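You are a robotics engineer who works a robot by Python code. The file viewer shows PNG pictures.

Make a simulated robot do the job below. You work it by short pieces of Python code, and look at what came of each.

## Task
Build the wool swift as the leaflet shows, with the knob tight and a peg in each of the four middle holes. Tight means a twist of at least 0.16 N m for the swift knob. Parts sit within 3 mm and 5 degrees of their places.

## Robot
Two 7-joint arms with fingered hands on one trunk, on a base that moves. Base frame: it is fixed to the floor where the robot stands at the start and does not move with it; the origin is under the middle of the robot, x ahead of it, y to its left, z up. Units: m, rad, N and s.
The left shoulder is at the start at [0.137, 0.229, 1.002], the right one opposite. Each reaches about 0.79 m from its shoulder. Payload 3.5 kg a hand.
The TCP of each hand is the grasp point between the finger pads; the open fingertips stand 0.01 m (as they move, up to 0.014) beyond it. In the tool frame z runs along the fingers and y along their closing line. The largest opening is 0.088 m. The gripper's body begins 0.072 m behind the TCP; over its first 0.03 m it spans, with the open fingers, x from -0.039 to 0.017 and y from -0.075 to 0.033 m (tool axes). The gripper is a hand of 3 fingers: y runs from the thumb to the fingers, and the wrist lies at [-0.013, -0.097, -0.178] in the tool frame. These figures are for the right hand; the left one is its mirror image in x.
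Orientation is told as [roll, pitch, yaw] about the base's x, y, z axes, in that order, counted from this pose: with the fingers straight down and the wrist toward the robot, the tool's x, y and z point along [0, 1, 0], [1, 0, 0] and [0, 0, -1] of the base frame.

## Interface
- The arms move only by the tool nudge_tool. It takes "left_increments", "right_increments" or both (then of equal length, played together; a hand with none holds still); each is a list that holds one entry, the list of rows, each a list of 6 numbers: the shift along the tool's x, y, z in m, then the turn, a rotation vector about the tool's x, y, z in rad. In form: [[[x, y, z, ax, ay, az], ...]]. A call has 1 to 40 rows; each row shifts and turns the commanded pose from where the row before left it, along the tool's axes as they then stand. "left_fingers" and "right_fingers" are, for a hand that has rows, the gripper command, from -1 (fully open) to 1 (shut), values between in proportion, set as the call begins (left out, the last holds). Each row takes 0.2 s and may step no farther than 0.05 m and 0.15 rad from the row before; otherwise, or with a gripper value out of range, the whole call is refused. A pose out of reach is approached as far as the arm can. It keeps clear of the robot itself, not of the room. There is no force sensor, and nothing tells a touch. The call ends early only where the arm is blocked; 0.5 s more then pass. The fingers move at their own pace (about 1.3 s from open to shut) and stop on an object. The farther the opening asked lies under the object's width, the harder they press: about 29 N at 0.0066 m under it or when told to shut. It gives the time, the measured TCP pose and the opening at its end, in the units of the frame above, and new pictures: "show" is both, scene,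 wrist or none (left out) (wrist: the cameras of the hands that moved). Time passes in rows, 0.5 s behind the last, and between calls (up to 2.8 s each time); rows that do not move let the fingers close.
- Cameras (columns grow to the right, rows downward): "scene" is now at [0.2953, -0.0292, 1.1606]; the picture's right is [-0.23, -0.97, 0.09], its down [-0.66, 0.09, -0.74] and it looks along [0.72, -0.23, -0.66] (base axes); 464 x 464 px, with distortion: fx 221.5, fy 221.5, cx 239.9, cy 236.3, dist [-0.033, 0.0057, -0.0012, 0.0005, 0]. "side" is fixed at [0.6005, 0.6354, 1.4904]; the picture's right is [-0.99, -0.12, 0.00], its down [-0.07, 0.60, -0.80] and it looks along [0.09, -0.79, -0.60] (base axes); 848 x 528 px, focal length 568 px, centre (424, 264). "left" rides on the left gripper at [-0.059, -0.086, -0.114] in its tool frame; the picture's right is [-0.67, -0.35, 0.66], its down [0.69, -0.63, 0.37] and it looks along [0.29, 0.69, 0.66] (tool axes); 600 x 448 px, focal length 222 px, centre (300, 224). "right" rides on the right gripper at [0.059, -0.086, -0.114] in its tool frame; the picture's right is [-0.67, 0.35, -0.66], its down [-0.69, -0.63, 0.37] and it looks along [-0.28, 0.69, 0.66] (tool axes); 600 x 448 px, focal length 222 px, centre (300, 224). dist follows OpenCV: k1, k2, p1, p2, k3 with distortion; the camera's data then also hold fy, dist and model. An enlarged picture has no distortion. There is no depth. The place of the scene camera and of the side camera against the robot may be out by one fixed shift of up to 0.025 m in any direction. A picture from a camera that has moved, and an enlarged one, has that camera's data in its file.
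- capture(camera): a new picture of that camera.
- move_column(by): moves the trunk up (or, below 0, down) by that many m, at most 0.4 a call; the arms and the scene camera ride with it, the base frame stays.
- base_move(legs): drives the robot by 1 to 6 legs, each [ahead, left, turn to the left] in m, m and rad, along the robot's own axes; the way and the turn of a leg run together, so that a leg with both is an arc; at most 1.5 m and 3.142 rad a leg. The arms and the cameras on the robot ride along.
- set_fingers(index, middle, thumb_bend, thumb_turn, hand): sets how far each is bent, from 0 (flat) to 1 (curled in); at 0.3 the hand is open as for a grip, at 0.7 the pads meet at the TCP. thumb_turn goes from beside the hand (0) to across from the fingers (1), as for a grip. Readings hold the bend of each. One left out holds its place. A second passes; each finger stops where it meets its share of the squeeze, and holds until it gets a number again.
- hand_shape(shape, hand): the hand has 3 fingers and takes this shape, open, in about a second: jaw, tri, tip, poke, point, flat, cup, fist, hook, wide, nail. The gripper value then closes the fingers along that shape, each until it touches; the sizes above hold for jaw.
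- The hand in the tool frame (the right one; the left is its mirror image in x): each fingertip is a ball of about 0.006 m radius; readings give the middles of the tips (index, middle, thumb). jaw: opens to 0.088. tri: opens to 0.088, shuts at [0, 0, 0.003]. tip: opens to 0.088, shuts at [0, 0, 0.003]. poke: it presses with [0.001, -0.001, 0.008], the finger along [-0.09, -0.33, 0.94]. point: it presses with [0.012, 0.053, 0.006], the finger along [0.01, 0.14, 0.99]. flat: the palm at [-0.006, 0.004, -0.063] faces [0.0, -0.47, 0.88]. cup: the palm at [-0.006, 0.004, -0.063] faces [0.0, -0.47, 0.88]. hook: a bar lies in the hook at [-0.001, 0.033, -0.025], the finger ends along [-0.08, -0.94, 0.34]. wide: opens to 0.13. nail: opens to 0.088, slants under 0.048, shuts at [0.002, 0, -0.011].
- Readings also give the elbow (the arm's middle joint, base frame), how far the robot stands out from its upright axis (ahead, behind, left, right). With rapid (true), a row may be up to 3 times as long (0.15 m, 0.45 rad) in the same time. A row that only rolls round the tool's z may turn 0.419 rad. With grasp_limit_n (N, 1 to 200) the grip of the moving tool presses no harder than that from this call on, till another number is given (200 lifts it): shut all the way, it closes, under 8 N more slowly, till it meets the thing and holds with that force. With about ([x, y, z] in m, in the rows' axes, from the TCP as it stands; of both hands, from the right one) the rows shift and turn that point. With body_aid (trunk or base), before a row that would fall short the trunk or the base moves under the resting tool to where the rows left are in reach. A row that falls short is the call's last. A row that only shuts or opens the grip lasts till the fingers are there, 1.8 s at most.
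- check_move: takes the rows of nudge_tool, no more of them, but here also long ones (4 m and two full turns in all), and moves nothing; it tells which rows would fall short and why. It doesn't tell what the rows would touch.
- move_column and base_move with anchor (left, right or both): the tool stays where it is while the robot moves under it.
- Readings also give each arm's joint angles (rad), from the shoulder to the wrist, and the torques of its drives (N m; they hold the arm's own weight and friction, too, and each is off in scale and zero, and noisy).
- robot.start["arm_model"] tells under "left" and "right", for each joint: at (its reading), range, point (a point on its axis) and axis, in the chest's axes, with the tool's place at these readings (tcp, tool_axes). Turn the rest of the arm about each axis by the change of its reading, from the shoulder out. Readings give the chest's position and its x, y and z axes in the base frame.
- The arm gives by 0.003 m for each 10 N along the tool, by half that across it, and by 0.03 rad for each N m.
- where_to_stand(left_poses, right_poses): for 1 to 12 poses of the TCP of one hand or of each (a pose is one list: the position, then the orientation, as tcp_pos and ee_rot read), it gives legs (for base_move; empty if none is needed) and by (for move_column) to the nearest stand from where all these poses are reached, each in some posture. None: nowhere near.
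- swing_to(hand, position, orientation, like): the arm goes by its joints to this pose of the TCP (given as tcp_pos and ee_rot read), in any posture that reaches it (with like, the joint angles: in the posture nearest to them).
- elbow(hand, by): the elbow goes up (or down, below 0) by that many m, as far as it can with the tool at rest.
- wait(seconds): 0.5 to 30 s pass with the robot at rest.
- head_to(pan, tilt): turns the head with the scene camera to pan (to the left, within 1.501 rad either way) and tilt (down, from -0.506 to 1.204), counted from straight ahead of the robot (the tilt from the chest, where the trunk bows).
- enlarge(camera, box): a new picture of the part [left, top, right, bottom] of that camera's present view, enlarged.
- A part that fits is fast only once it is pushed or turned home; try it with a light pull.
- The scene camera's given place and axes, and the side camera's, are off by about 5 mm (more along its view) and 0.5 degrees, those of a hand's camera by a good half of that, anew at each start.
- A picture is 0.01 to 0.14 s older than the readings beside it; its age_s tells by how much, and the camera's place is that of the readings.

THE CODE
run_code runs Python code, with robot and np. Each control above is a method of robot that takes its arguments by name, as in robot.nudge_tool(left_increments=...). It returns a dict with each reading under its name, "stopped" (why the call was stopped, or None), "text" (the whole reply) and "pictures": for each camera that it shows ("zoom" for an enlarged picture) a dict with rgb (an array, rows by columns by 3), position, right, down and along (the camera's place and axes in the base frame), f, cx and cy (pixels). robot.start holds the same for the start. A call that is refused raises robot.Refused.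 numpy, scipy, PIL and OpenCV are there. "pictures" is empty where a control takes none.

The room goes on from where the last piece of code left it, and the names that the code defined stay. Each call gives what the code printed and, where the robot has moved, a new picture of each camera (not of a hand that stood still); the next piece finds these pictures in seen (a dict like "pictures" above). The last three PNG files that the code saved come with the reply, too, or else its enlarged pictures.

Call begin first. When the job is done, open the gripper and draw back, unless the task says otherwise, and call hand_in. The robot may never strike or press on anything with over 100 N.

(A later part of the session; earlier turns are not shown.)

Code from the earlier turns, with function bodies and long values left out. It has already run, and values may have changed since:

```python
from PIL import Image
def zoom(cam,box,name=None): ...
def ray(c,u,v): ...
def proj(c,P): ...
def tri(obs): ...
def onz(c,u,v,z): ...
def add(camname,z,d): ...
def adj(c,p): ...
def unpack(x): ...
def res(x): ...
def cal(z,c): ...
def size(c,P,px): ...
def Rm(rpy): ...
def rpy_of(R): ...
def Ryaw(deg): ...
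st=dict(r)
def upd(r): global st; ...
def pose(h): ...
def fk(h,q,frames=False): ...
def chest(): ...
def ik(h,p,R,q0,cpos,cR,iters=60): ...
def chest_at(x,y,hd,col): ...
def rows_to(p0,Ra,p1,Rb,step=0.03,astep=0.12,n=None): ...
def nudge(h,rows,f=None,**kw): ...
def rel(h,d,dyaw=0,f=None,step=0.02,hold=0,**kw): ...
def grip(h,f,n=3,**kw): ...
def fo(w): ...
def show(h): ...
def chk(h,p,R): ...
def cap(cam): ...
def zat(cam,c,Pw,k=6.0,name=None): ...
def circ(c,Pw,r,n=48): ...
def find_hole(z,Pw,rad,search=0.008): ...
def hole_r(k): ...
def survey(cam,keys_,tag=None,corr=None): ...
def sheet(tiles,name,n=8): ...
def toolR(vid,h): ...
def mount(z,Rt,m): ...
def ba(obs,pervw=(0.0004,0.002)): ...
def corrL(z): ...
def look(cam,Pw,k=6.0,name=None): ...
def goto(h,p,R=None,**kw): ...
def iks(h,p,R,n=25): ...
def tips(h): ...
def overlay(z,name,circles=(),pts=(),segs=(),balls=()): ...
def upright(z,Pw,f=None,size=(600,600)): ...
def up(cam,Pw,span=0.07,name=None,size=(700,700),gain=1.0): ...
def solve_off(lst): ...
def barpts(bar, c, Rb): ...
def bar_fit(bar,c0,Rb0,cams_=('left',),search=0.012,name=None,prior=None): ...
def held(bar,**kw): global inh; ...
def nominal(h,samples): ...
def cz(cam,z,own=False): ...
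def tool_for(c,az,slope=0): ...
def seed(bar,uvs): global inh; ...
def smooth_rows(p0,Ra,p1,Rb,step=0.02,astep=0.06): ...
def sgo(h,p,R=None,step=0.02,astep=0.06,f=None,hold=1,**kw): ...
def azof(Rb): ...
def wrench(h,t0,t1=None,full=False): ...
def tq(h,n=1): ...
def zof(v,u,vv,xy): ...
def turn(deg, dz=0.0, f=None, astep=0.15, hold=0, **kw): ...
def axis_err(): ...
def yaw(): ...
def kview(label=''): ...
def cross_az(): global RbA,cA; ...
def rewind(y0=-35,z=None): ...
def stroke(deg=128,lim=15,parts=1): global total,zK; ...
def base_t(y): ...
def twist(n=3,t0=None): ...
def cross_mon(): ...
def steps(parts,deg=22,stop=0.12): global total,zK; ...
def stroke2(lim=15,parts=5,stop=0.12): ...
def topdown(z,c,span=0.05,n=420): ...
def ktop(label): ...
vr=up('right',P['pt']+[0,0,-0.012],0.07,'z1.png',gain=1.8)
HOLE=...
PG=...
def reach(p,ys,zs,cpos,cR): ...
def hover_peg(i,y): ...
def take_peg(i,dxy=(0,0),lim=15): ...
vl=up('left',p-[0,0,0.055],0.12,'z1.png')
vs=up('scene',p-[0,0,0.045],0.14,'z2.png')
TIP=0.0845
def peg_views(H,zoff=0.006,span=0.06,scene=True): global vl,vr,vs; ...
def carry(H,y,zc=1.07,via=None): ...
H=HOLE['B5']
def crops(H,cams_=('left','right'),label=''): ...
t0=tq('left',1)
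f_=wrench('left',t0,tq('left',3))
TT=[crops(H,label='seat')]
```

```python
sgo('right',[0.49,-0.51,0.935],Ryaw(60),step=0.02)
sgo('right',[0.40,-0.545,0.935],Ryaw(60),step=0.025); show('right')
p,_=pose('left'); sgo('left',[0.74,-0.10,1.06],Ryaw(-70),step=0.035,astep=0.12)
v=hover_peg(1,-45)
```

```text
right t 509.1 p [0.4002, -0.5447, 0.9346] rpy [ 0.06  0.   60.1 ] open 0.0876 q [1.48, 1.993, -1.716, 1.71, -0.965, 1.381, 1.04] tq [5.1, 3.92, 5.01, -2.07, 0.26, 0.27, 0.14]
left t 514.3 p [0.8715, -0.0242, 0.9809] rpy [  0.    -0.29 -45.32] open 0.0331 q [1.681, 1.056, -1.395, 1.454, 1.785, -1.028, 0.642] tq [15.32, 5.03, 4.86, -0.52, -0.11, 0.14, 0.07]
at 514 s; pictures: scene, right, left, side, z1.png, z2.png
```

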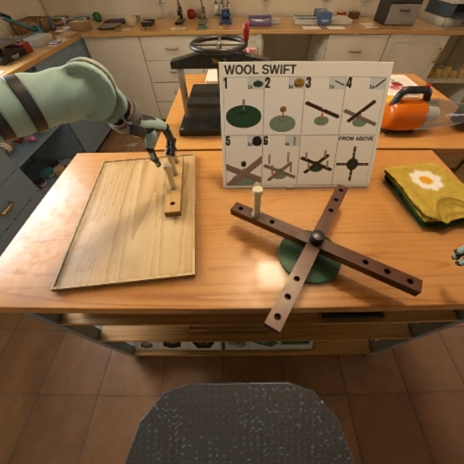

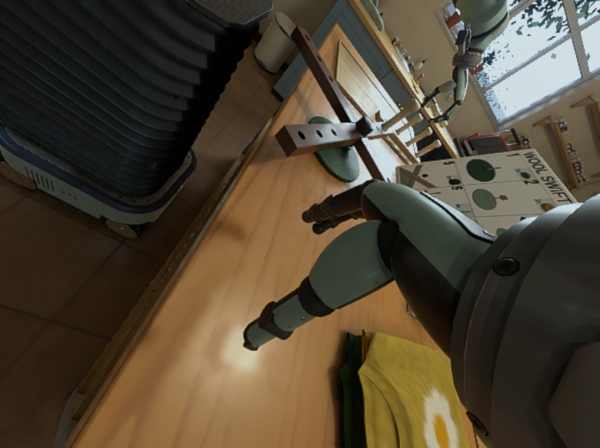

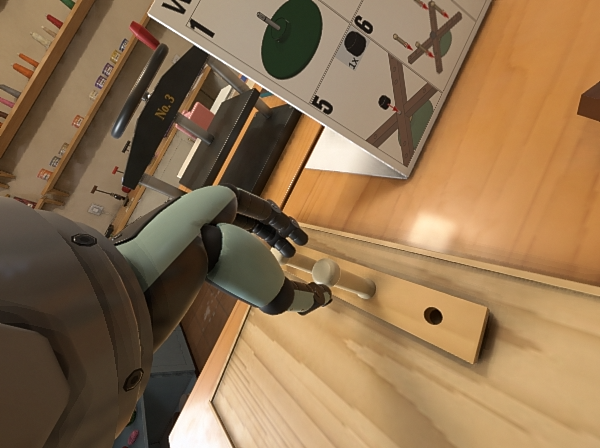

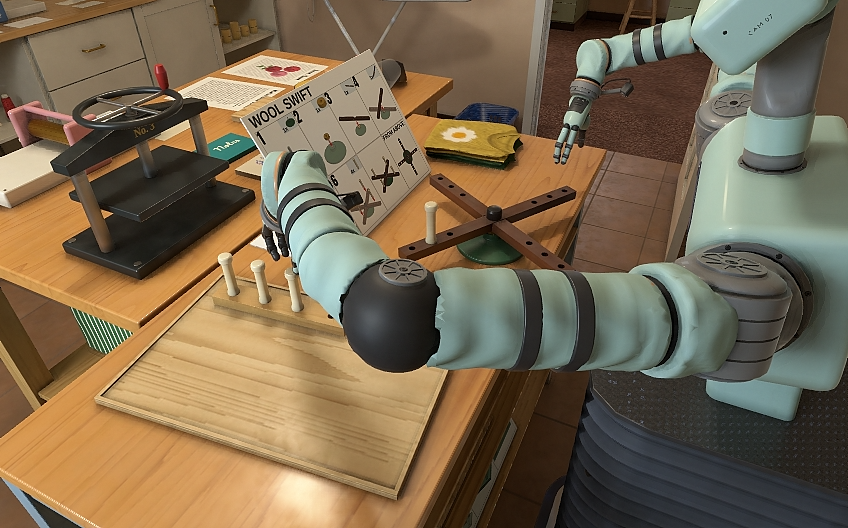

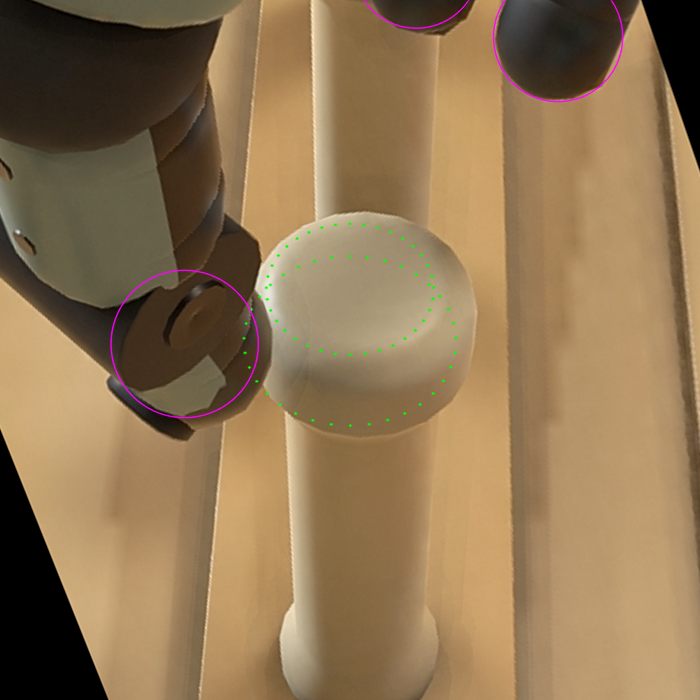

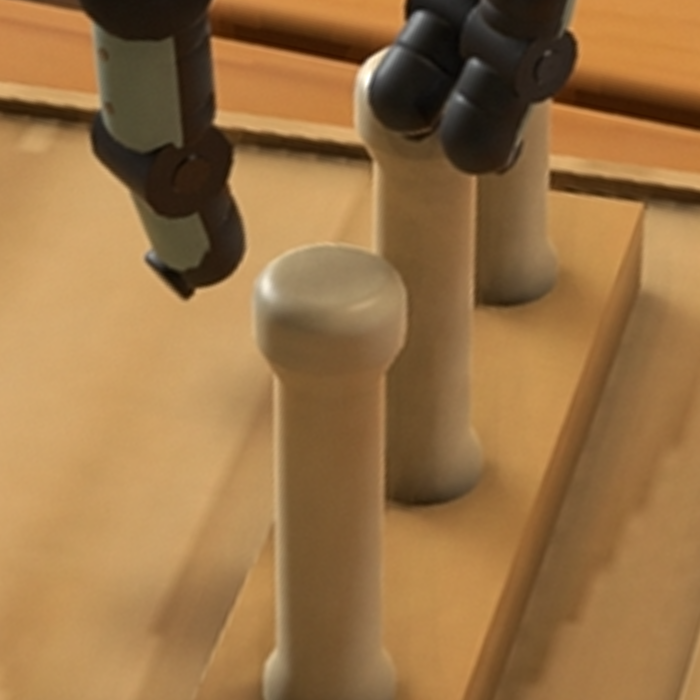

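```python
pin_=np.array([0.0012,-0.0008,0.0])
PGz=0.0025
def take_peg(i,dxy=(0,0),lim=15):
    global TIP
    p,Rt=pose('left'); g=PG[i]+[dxy[0],dxy[1],0]-Rt@pin_
    rel('left',[g[0]-p[0],g[1]-p[1],PG[i][2]-PGz-p[2]],step=0.005,hold=1); t0=tq('left',4); show('left')
    TIP=pose('left')[0][2]-PG[i][2]+0.0915; print('TIP',TIP)
    grip('left',1,n=6,grasp_limit_n=lim); print(st['left_opening'],st['left_fingertips'])
    for j in range(2):
        f_=wrench('left',t0,tq('left',3)); print('F',f_.round(1))
        if np.linalg.norm(f_[:2])<1.0: break
        rel('left',f_*[0.0002,0.0002,0],hold=1)
    for j in range(3):
        rel('left',[0,0,0.005],step=0.002); f_=wrench('left',t0); print('lift',pose('left')[0],f_.round(1))
        if f_[2]<-8: raise RuntimeError('peg binds')
    rel('left',[0,0,0.02],step=0.005,hold=1); show('left')
    if st['left_opening']<0.005: raise RuntimeError('no peg')
take_peg(1,dxy=(v['right'][:2]*0.0013))
H=HOLE['B2']; carry(H,-70,zc=1.075,via=(0.57,-0.09,-60)); peg_views(H)
```

```text
left t 517.3 p [0.8729, -0.0266, 0.9547] rpy [  0.    -0.29 -45.32] open 0.0331 q [1.641, 1.038, -1.403, 1.456, 1.73, -0.984, 0.651] tq [15.32, 5.16, 4.8, -0.52, -0.14, 0.15, 0.1]
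TIP 0.08659999999999998
0.0126 [[-0.0061, 0.0145, 0.0047], [0.0095, 0.0134, 0.0032], [0.0006, -0.0136, 0.0033]]
F [-0.1 -0.1 -0.1]
lift [ 0.8715 -0.0259  0.9613] [ 0.2 -0.5 -0.7]
lift [ 0.8698 -0.0261  0.9653] [-0.1  0.1 -0. ]
lift [ 0.871  -0.0259  0.9717] [ 0.3 -0.3 -0.3]
left t 525.1 p [0.8714, -0.0273, 0.9914] rpy [  0.    -0.29 -45.32] open 0.0131 q [1.693, 1.054, -1.379, 1.447, 1.805, -1.059, 0.648] tq [15.23, 4.49, 4.81, -0.68, -0.08, 0.19, 0.12]
left t 537.5 p [0.4594, -0.3678, 1.0166] rpy [  0.06   0.11 -69.9 ] open 0.0128 q [2.03, 0.016, -1.236, 1.381, 1.613, -1.401, 1.398] tq [12.31, 6.68, 4.62, -0.78, -0.24, 0.01, 0.09]
at 538 s; pictures: scene, left, side, z1.png, z2.png, z3.png
```

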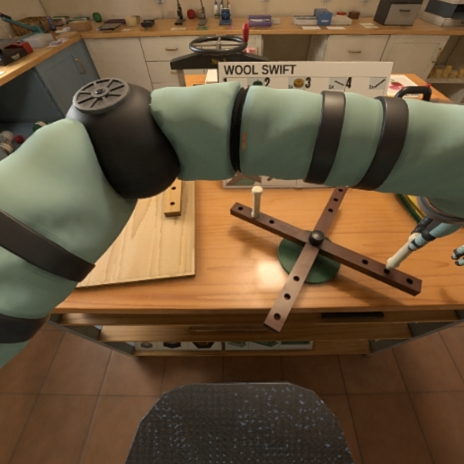

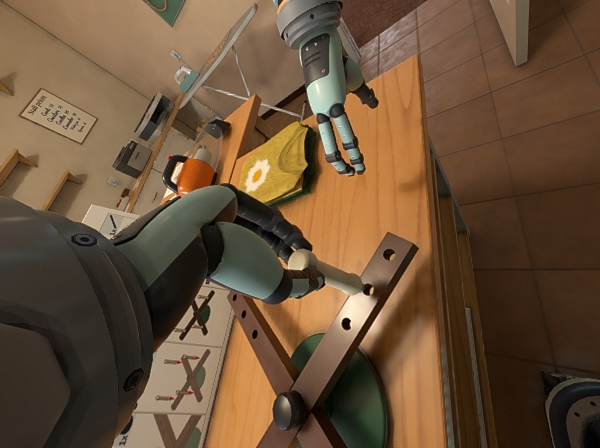

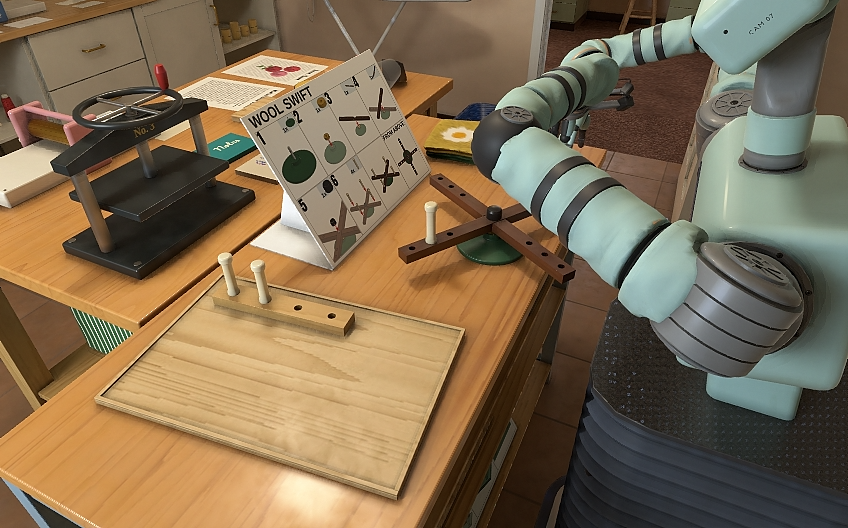

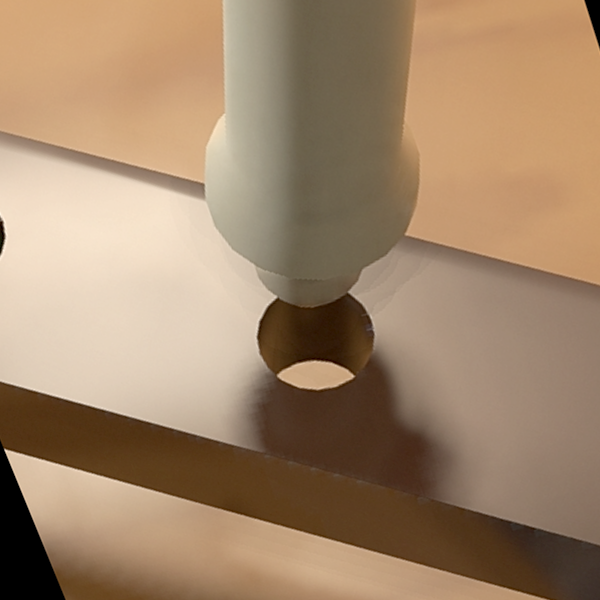

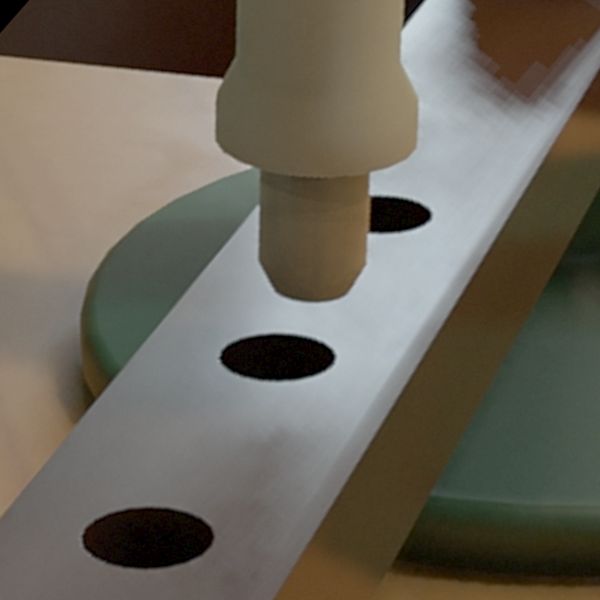

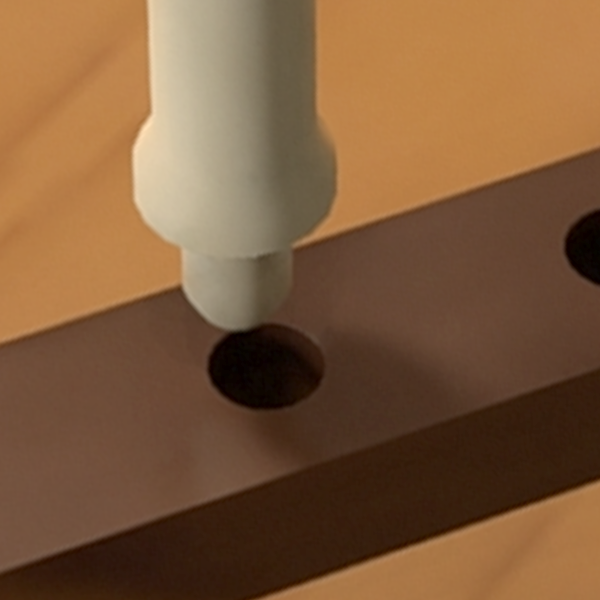

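```python
d=solve_off([(vl,-0.8),(vr,3.4),(vs,-2.9)])
rel('left',-d+[0,0,-0.0055],step=0.002,hold=2); t0=tq('left',2); show('left'); peg_views(H,scene=False)
```

```text
offset mm [ 3.3135 -1.2109] res [-0.0282  0.0241  0.037 ]
left t 539.5 p [0.4551, -0.3663, 1.0098] rpy [  0.06   0.11 -69.9 ] open 0.0125 q [2.025, 0.012, -1.246, 1.396, 1.6, -1.4, 1.417] tq [12.19, 6.41, 4.73, -0.84, -0.29, 0.03, 0.1]
at 540 s; pictures: scene, left, side, z1.png, z2.png
```

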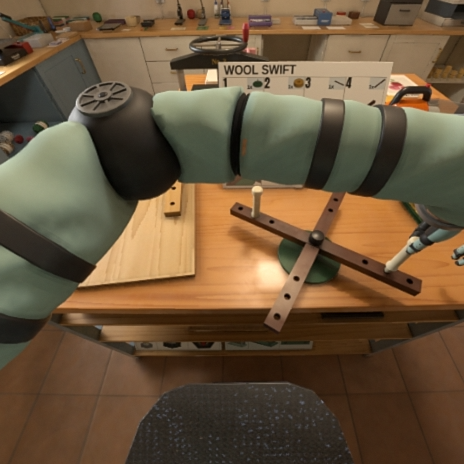

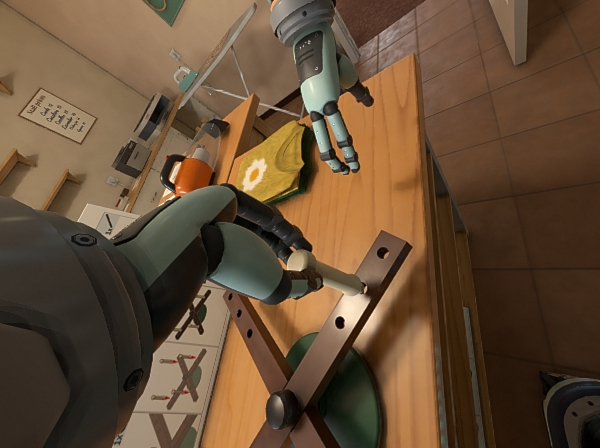

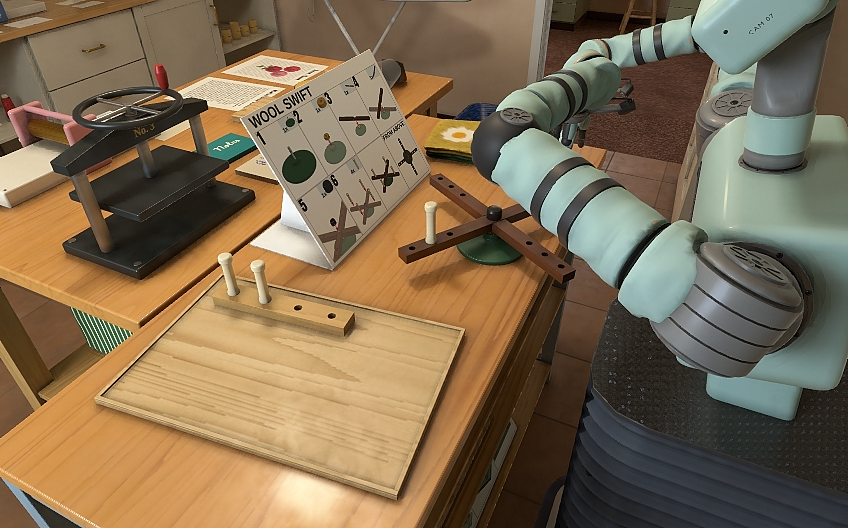

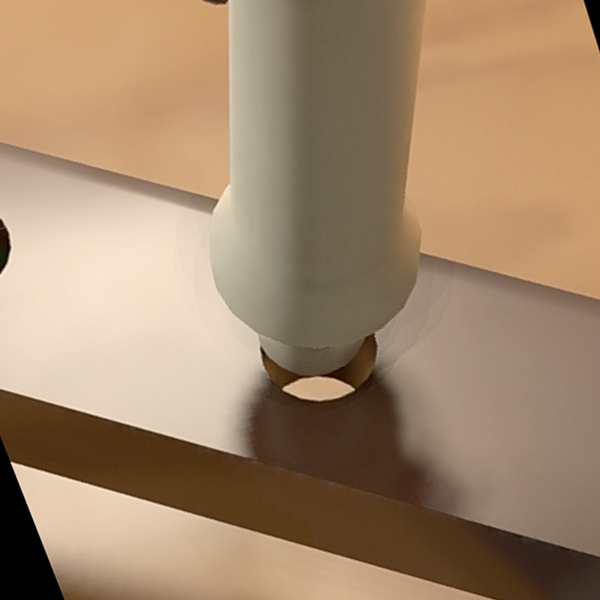

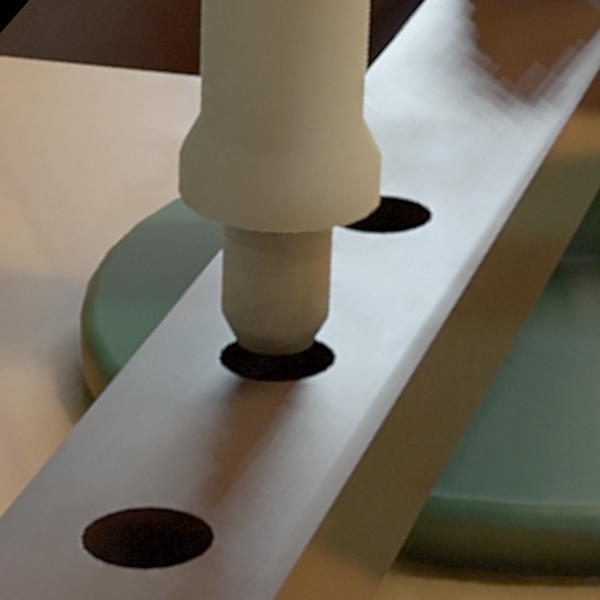

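```python
def insert(H,offs,depth):
    d=solve_off(offs); rel('left',-d); TT=[]; done=0
    for s_ in (0.003,0.003,0.004,0.004,depth-0.014):
        rel('left',[0,0,-s_],step=0.0015); done+=s_; f_=wrench('left',t0); print(round(done,4),pose('left')[0],f_.round(1)); TT.append(crops(H,label='%.1f F %.1f'%(done*1000,f_[2])))
        if f_[2]>2.0: break
    sheet(TT,'z1.png',5)
insert(H,[(vl,-0.7),(vr,-0.25)],0.0175)
```

```text
offset mm [0.182  0.7168] res [-0.  0.]
0.003 [ 0.457  -0.3664  1.0075] [-0.1  0.5  0.8]
0.006 [ 0.4569 -0.367   1.0045] [ 0.2 -0.3 -0. ]
0.01 [ 0.4564 -0.3654  0.9998] [ 0.3 -0.5 -0. ]
0.014 [ 0.4568 -0.366   0.9983] [0.  0.3 0.6]
0.0175 [ 0.4577 -0.3672  0.9931] [ 0.2  0.3 -0.1]
at 544 s; pictures: scene, left, side, z1.png
```

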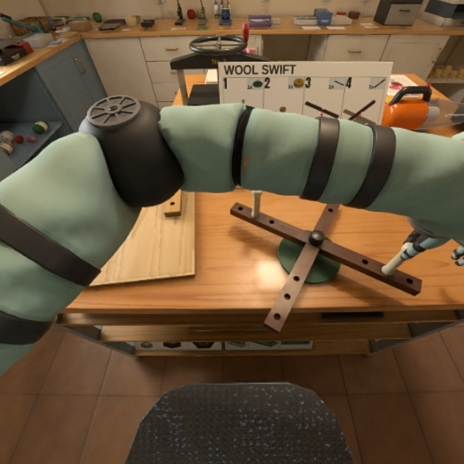

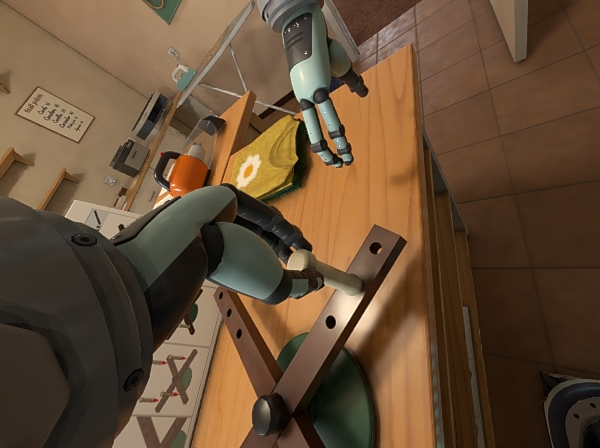

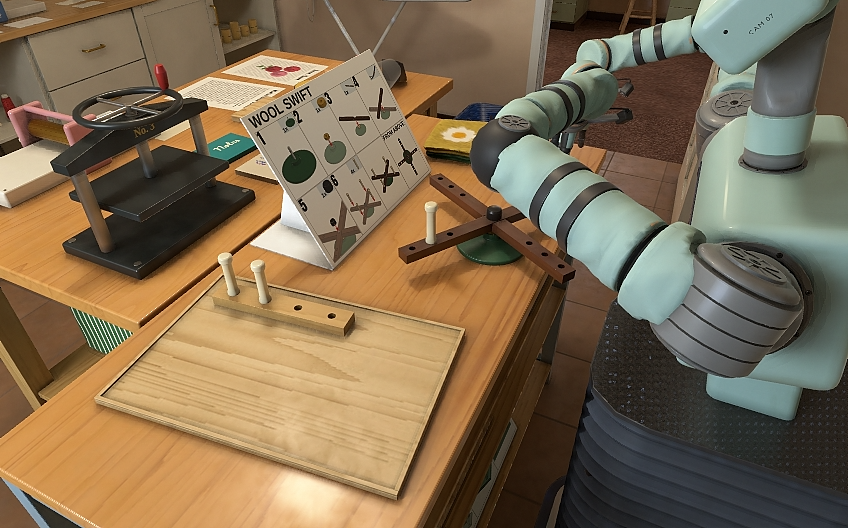

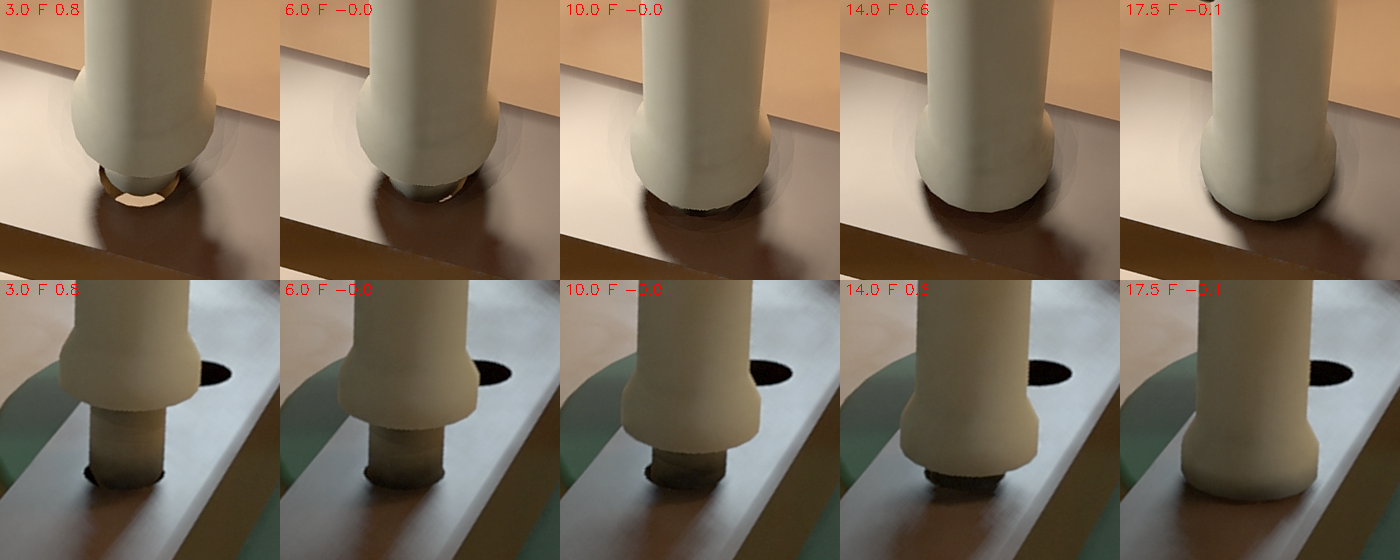

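```python
def finish(H):
    rel('left',[0,0,-0.001],step=0.001,hold=1); TT=[crops(H,label='seat')]
    grip('left',fo(0.036),n=3)
    rel('left',[0,0,0.02],step=0.005); rel('left',[0,0,0.04],step=0.015,hold=1); TT.append(crops(H,label='clear')); show('left')
    im=up('right',H+[0,0,0.035],0.12,gain=1.4,size=(560,560))['rgb']
    Image.fromarray(np.hstack(TT+[im])).save('z3.png')
finish(H)
sgo('left',[0.57,-0.12,1.07],Ryaw(-55),step=0.035,astep=0.12)
sgo('right',[0.60,-0.58,0.945],Ryaw(68),step=0.025); show('right')
v=hover_peg(2,-30)
```

```text
left t 548.9 p [0.4558, -0.3679, 1.0513] rpy [  0.06   0.11 -69.9 ] open 0.0351 q [2.093, 0.03, -1.183, 1.358, 1.696, -1.454, 1.384] tq [11.59, 6.87, 4.74, -0.64, -0.32, 0.05, 0.09]
right t 554.9 p [0.6011, -0.5785, 0.9463] rpy [ 0.17  0.23 67.9 ] open 0.0876 q [1.613, 1.236, -1.733, 0.738, -1.073, 1.841, 0.761] tq [13.96, 5.28, 3.49, -2.42, 0.39, 0.2, 0.15]
left t 560.1 p [0.9293, -0.0362, 0.983] rpy [  0.11   0.06 -29.91] open 0.0351 q [1.585, 0.84, -1.131, 1.143, 1.602, -1.279, 0.85] tq [16.65, 5.92, 4.47, 0.23, -0.07, 0.05, 0.08]
at 560 s; pictures: scene, right, left, side, z3.png, z1.png, z2.png
```

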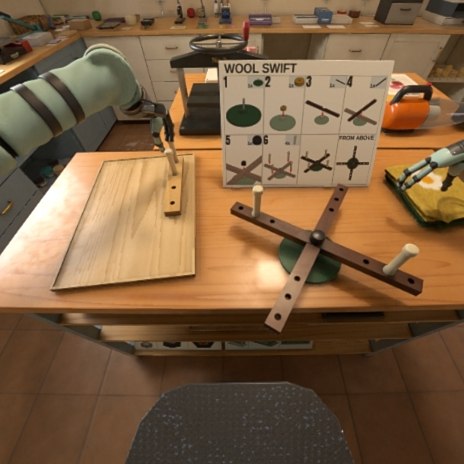

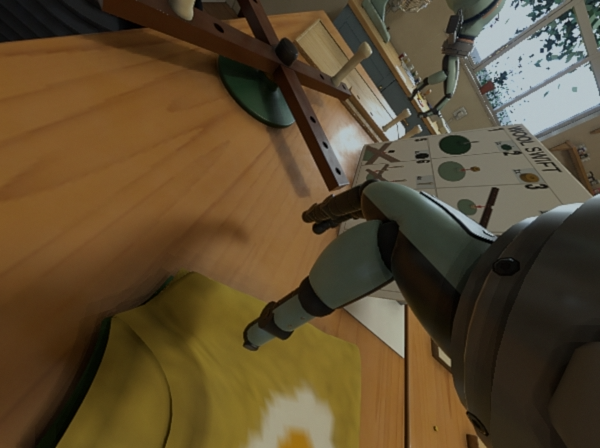

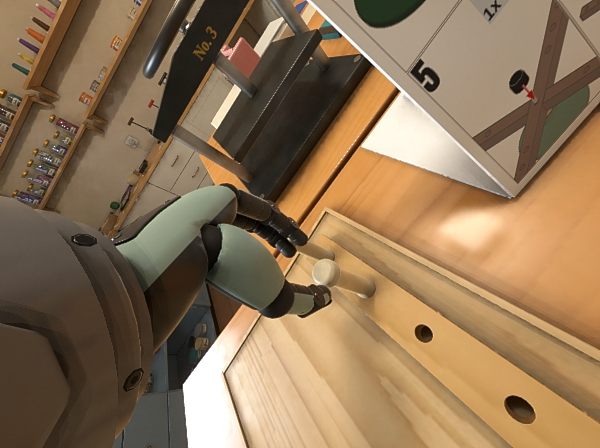

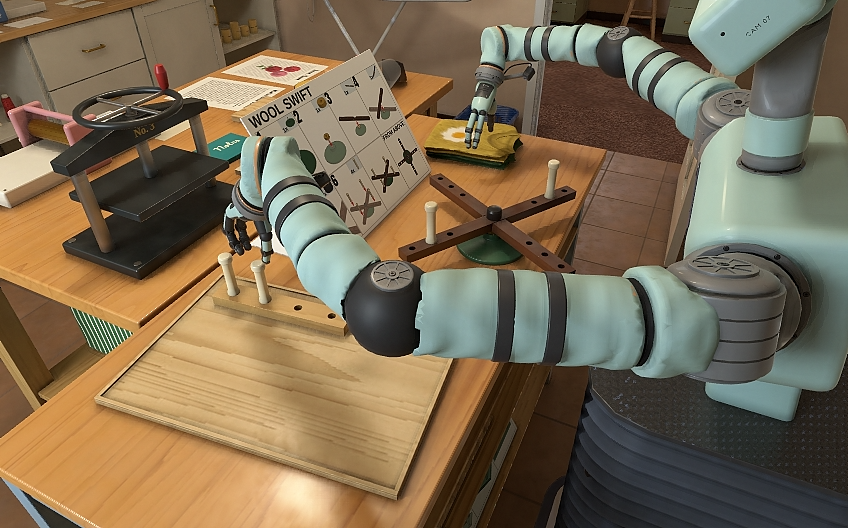

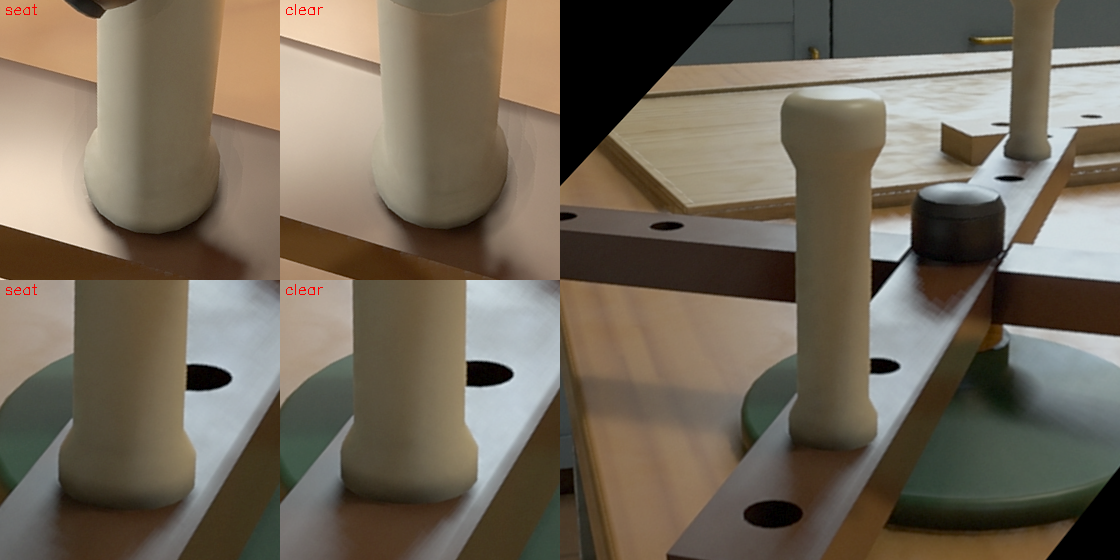

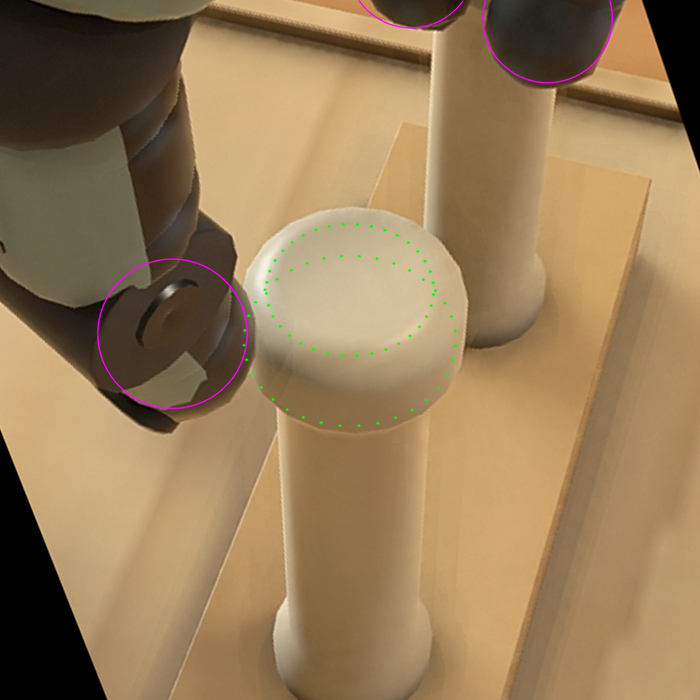

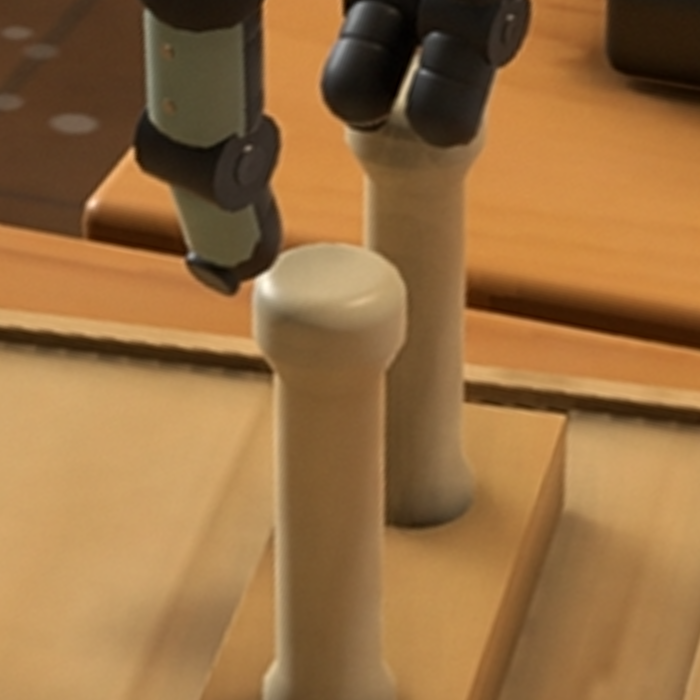

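```python
take_peg(2,dxy=(v['right'][:2]*0.0005))
H=HOLE['A5']; p,_=pose('left')
sgo('left',[p[0]-0.005,p[1],1.07],step=0.02)
sgo('left',[0.78,-0.09,1.105],Ryaw(-45),step=0.03,astep=0.1)
sgo('left',[0.70,-0.28,1.10],Ryaw(-55),step=0.03,astep=0.1)
Rt=Ryaw(-55); g=H-Rt@pin_
sgo('left',[g[0],g[1],1.05],Rt,step=0.025)
sgo('left',[g[0],g[1],H[2]+TIP+0.008],Rt,step=0.012,hold=2); show('left'); peg_views(H)
```

```text
left t 563.6 p [0.9299, -0.0396, 0.9552] rpy [  0.11   0.17 -29.91] open 0.0351 q [1.543, 0.82, -1.138, 1.14, 1.553, -1.23, 0.848] tq [16.61, 5.84, 3.92, 0.38, -0.13, 0.13, 0.1]
TIP 0.08710000000000004
0.0124 [[-0.0041, 0.0122, 0.0031], [0.0095, 0.0123, 0.003], [-0.0006, -0.0149, 0.0034]]
F [ 0.2 -0.1 -0.4]
lift [ 0.9304 -0.0404  0.9621] [ 0.1 -0.2 -0.7]
lift [ 0.9304 -0.0399  0.9671] [ 0.5 -0.2 -0.3]
lift [ 0.9297 -0.0396  0.9714] [ 0.1 -0.1 -0.4]
left t 571.1 p [0.9287, -0.0395, 0.9923] rpy [  0.11   0.17 -29.91] open 0.0119 q [1.607, 0.834, -1.148, 1.126, 1.623, -1.283, 0.846] tq [16.83, 5.84, 4.73, -0.09, -0.18, 0.1, 0.07]
left t 581.8 p [0.6526, -0.3845, 1.0167] rpy [ -0.46   0.06 -54.95] open 0.0121 q [1.967, -0.012, -1.211, 0.768, 1.646, -1.304, 0.988] tq [15.49, 7.06, 3.87, -0.28, -0.18, 0.06, 0.04]
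at 582 s; pictures: scene, left, side, z1.png, z2.png, z3.png
```

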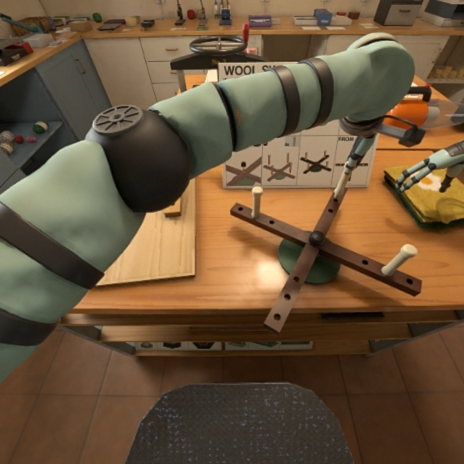

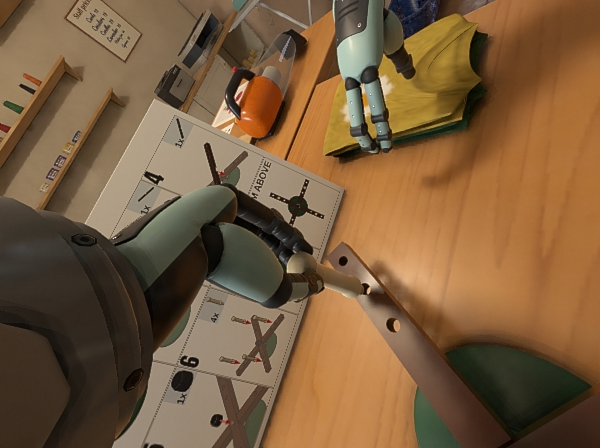

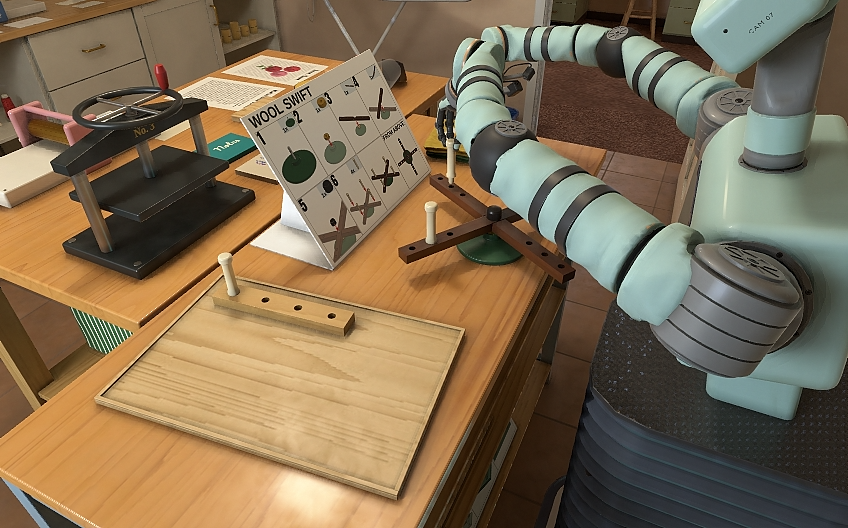

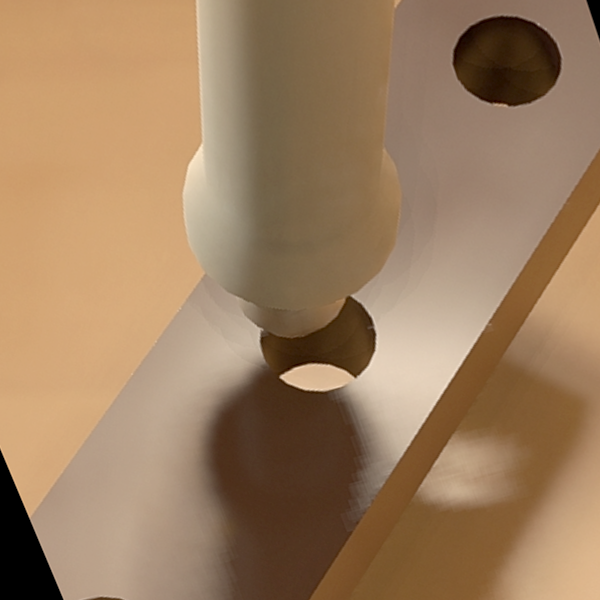

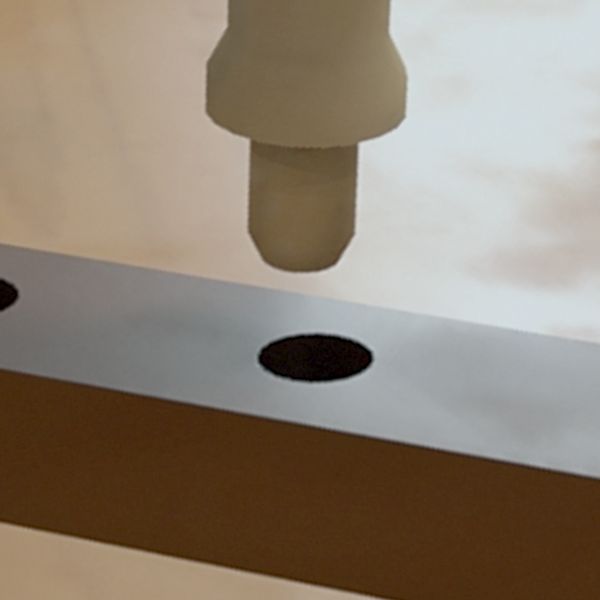

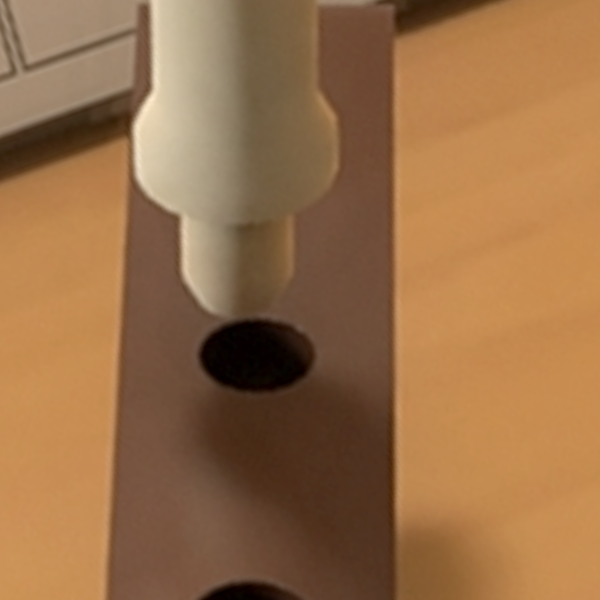

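```python
d=solve_off([(vl,-2.5),(vr,-1.45),(vs,-2.0)])
rel('left',-d+[0,0,-0.0075],step=0.002,hold=2); t0=tq('left',2); show('left'); peg_views(H,scene=False)
```

```text
offset mm [0.007  2.8253] res [-0.1703  0.0936  0.1801]
left t 583.8 p [0.654, -0.3866, 1.0092] rpy [ -0.29   0.06 -54.95] open 0.0121 q [1.958, -0.028, -1.215, 0.75, 1.634, -1.29, 0.981] tq [14.8, 7.03, 3.3, -0.28, -0.18, 0.13, 0.12]
at 584 s; pictures: scene, left, side, z1.png, z2.png
```

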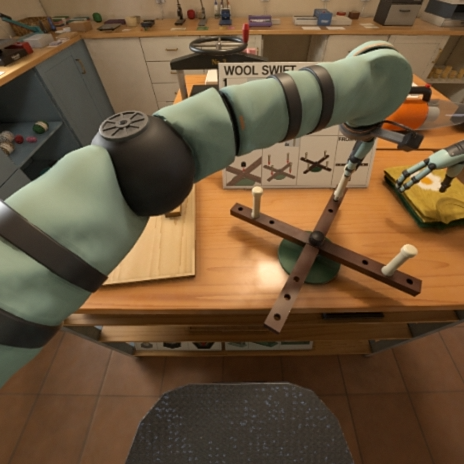

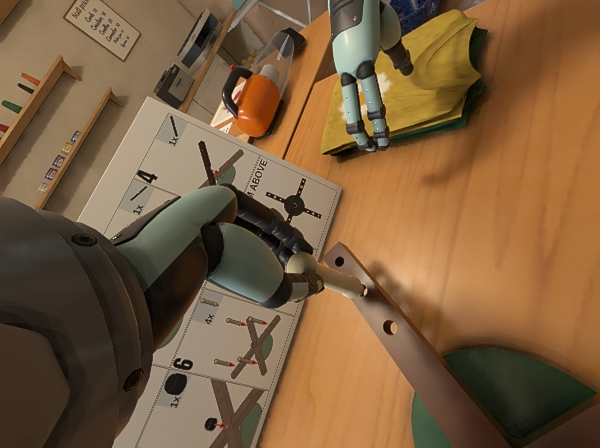

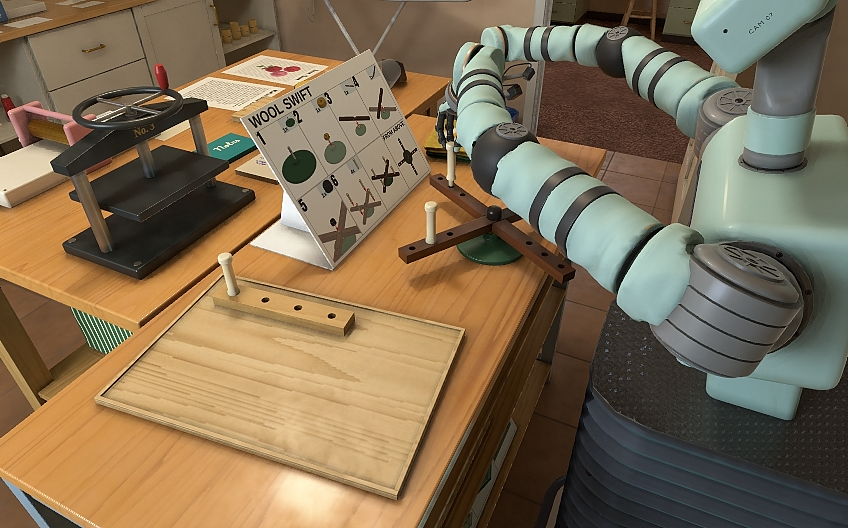

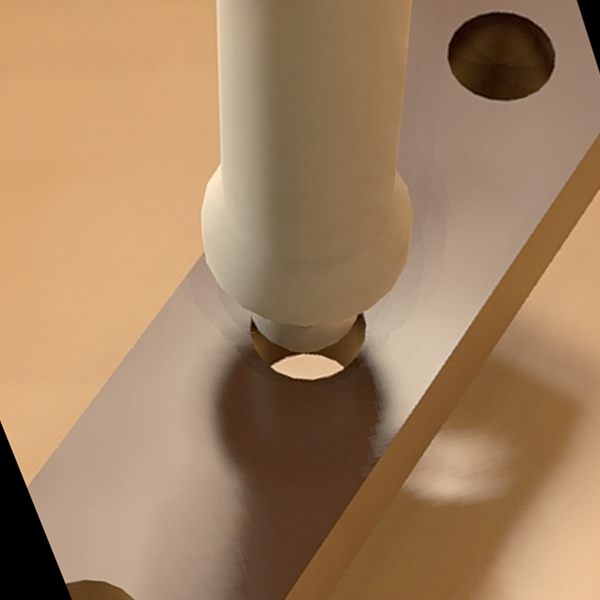

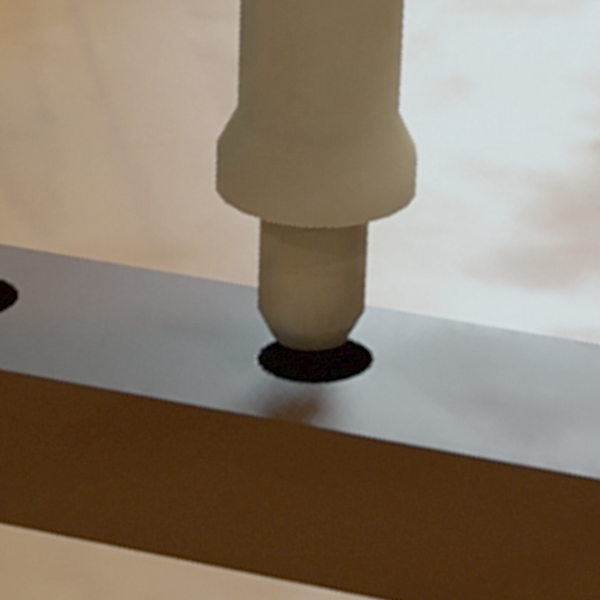

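```python
insert(H,[(vl,-0.3),(vr,-0.5)],0.018)
```

```text
offset mm [-0.3359  0.4266] res [0. 0.]
0.003 [ 0.6541 -0.3871  1.0068] [ 0.2 -0.3  0.2]
0.006 [ 0.6548 -0.3873  1.0034] [ 0.2 -0.5  0. ]
0.01 [ 0.6537 -0.3879  0.9995] [-0.1  0.2  0.5]
0.014 [ 0.6552 -0.3871  0.9948] [ 0.  -0.   0.5]
0.018 [ 0.6545 -0.3872  0.9901] [-0.   0.1  0.4]
at 588 s; pictures: scene, left, side, z1.png
```

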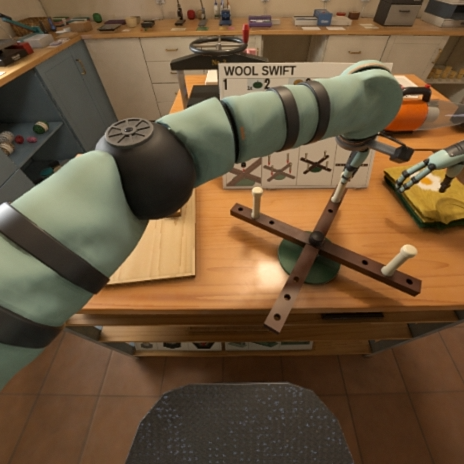

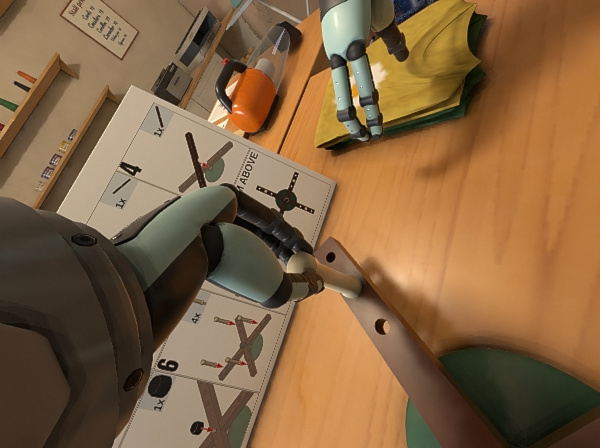

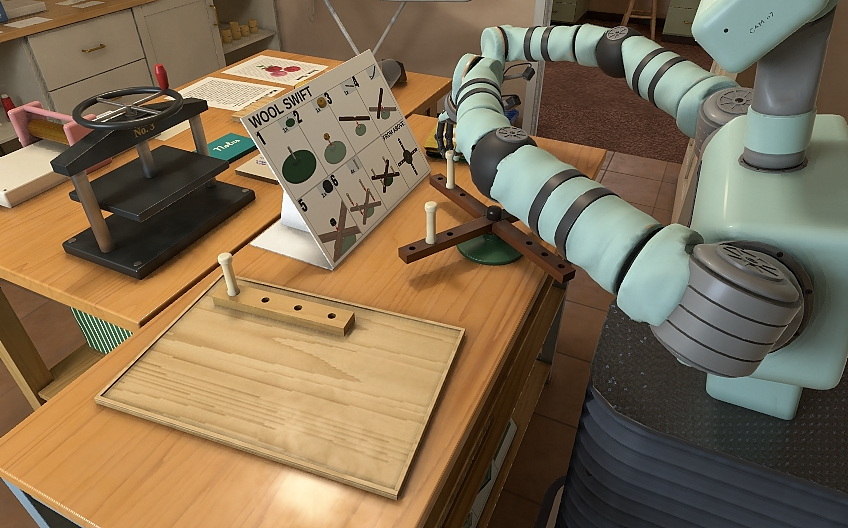

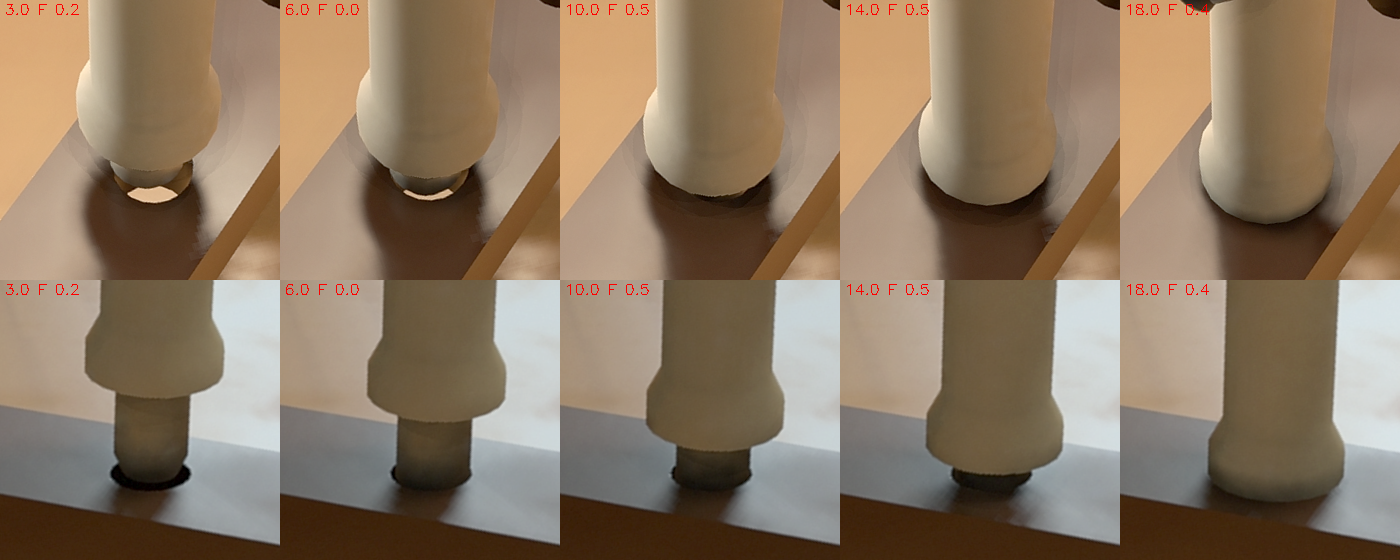

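```python
finish(H)
sgo('left',[0.70,-0.22,1.08],Ryaw(-45),step=0.035,astep=0.12)
sgo('right',[0.385,-0.53,0.94],Ryaw(65),step=0.03); show('right')
sgo('left',[0.82,-0.05,1.06],Ryaw(-20),step=0.035,astep=0.12)
Rt=Ryaw(-10); print(chk('left',PG[3]+[0,0,0.05],Rt))
```

```text
left t 593.6 p [0.6526, -0.3864, 1.0507] rpy [ -0.29   0.11 -55.  ] open 0.0341 q [2.025, -0.03, -1.155, 0.691, 1.693, -1.36, 0.948] tq [14.64, 7.72, 2.4, -0.02, -0.3, 0.12, 0.12]
right t 598.4 p [0.3868, -0.5315, 0.9408] rpy [-0.06 -0.46 65.26] open 0.0876 q [1.47, 2.035, -1.695, 1.77, -0.995, 1.436, 0.969] tq [4.76, 4.28, 4.89, -1.91, 0.31, 0.27, 0.12]
every row is in reach
left fingertips at the last pose, as now bent (base frame): [[1.012, -0.057, 1.006], [1.014, -0.044, 1.006], [0.964, -0.045, 1.007]]
at 601 s; pictures: scene, right, left, side, z3.png
```

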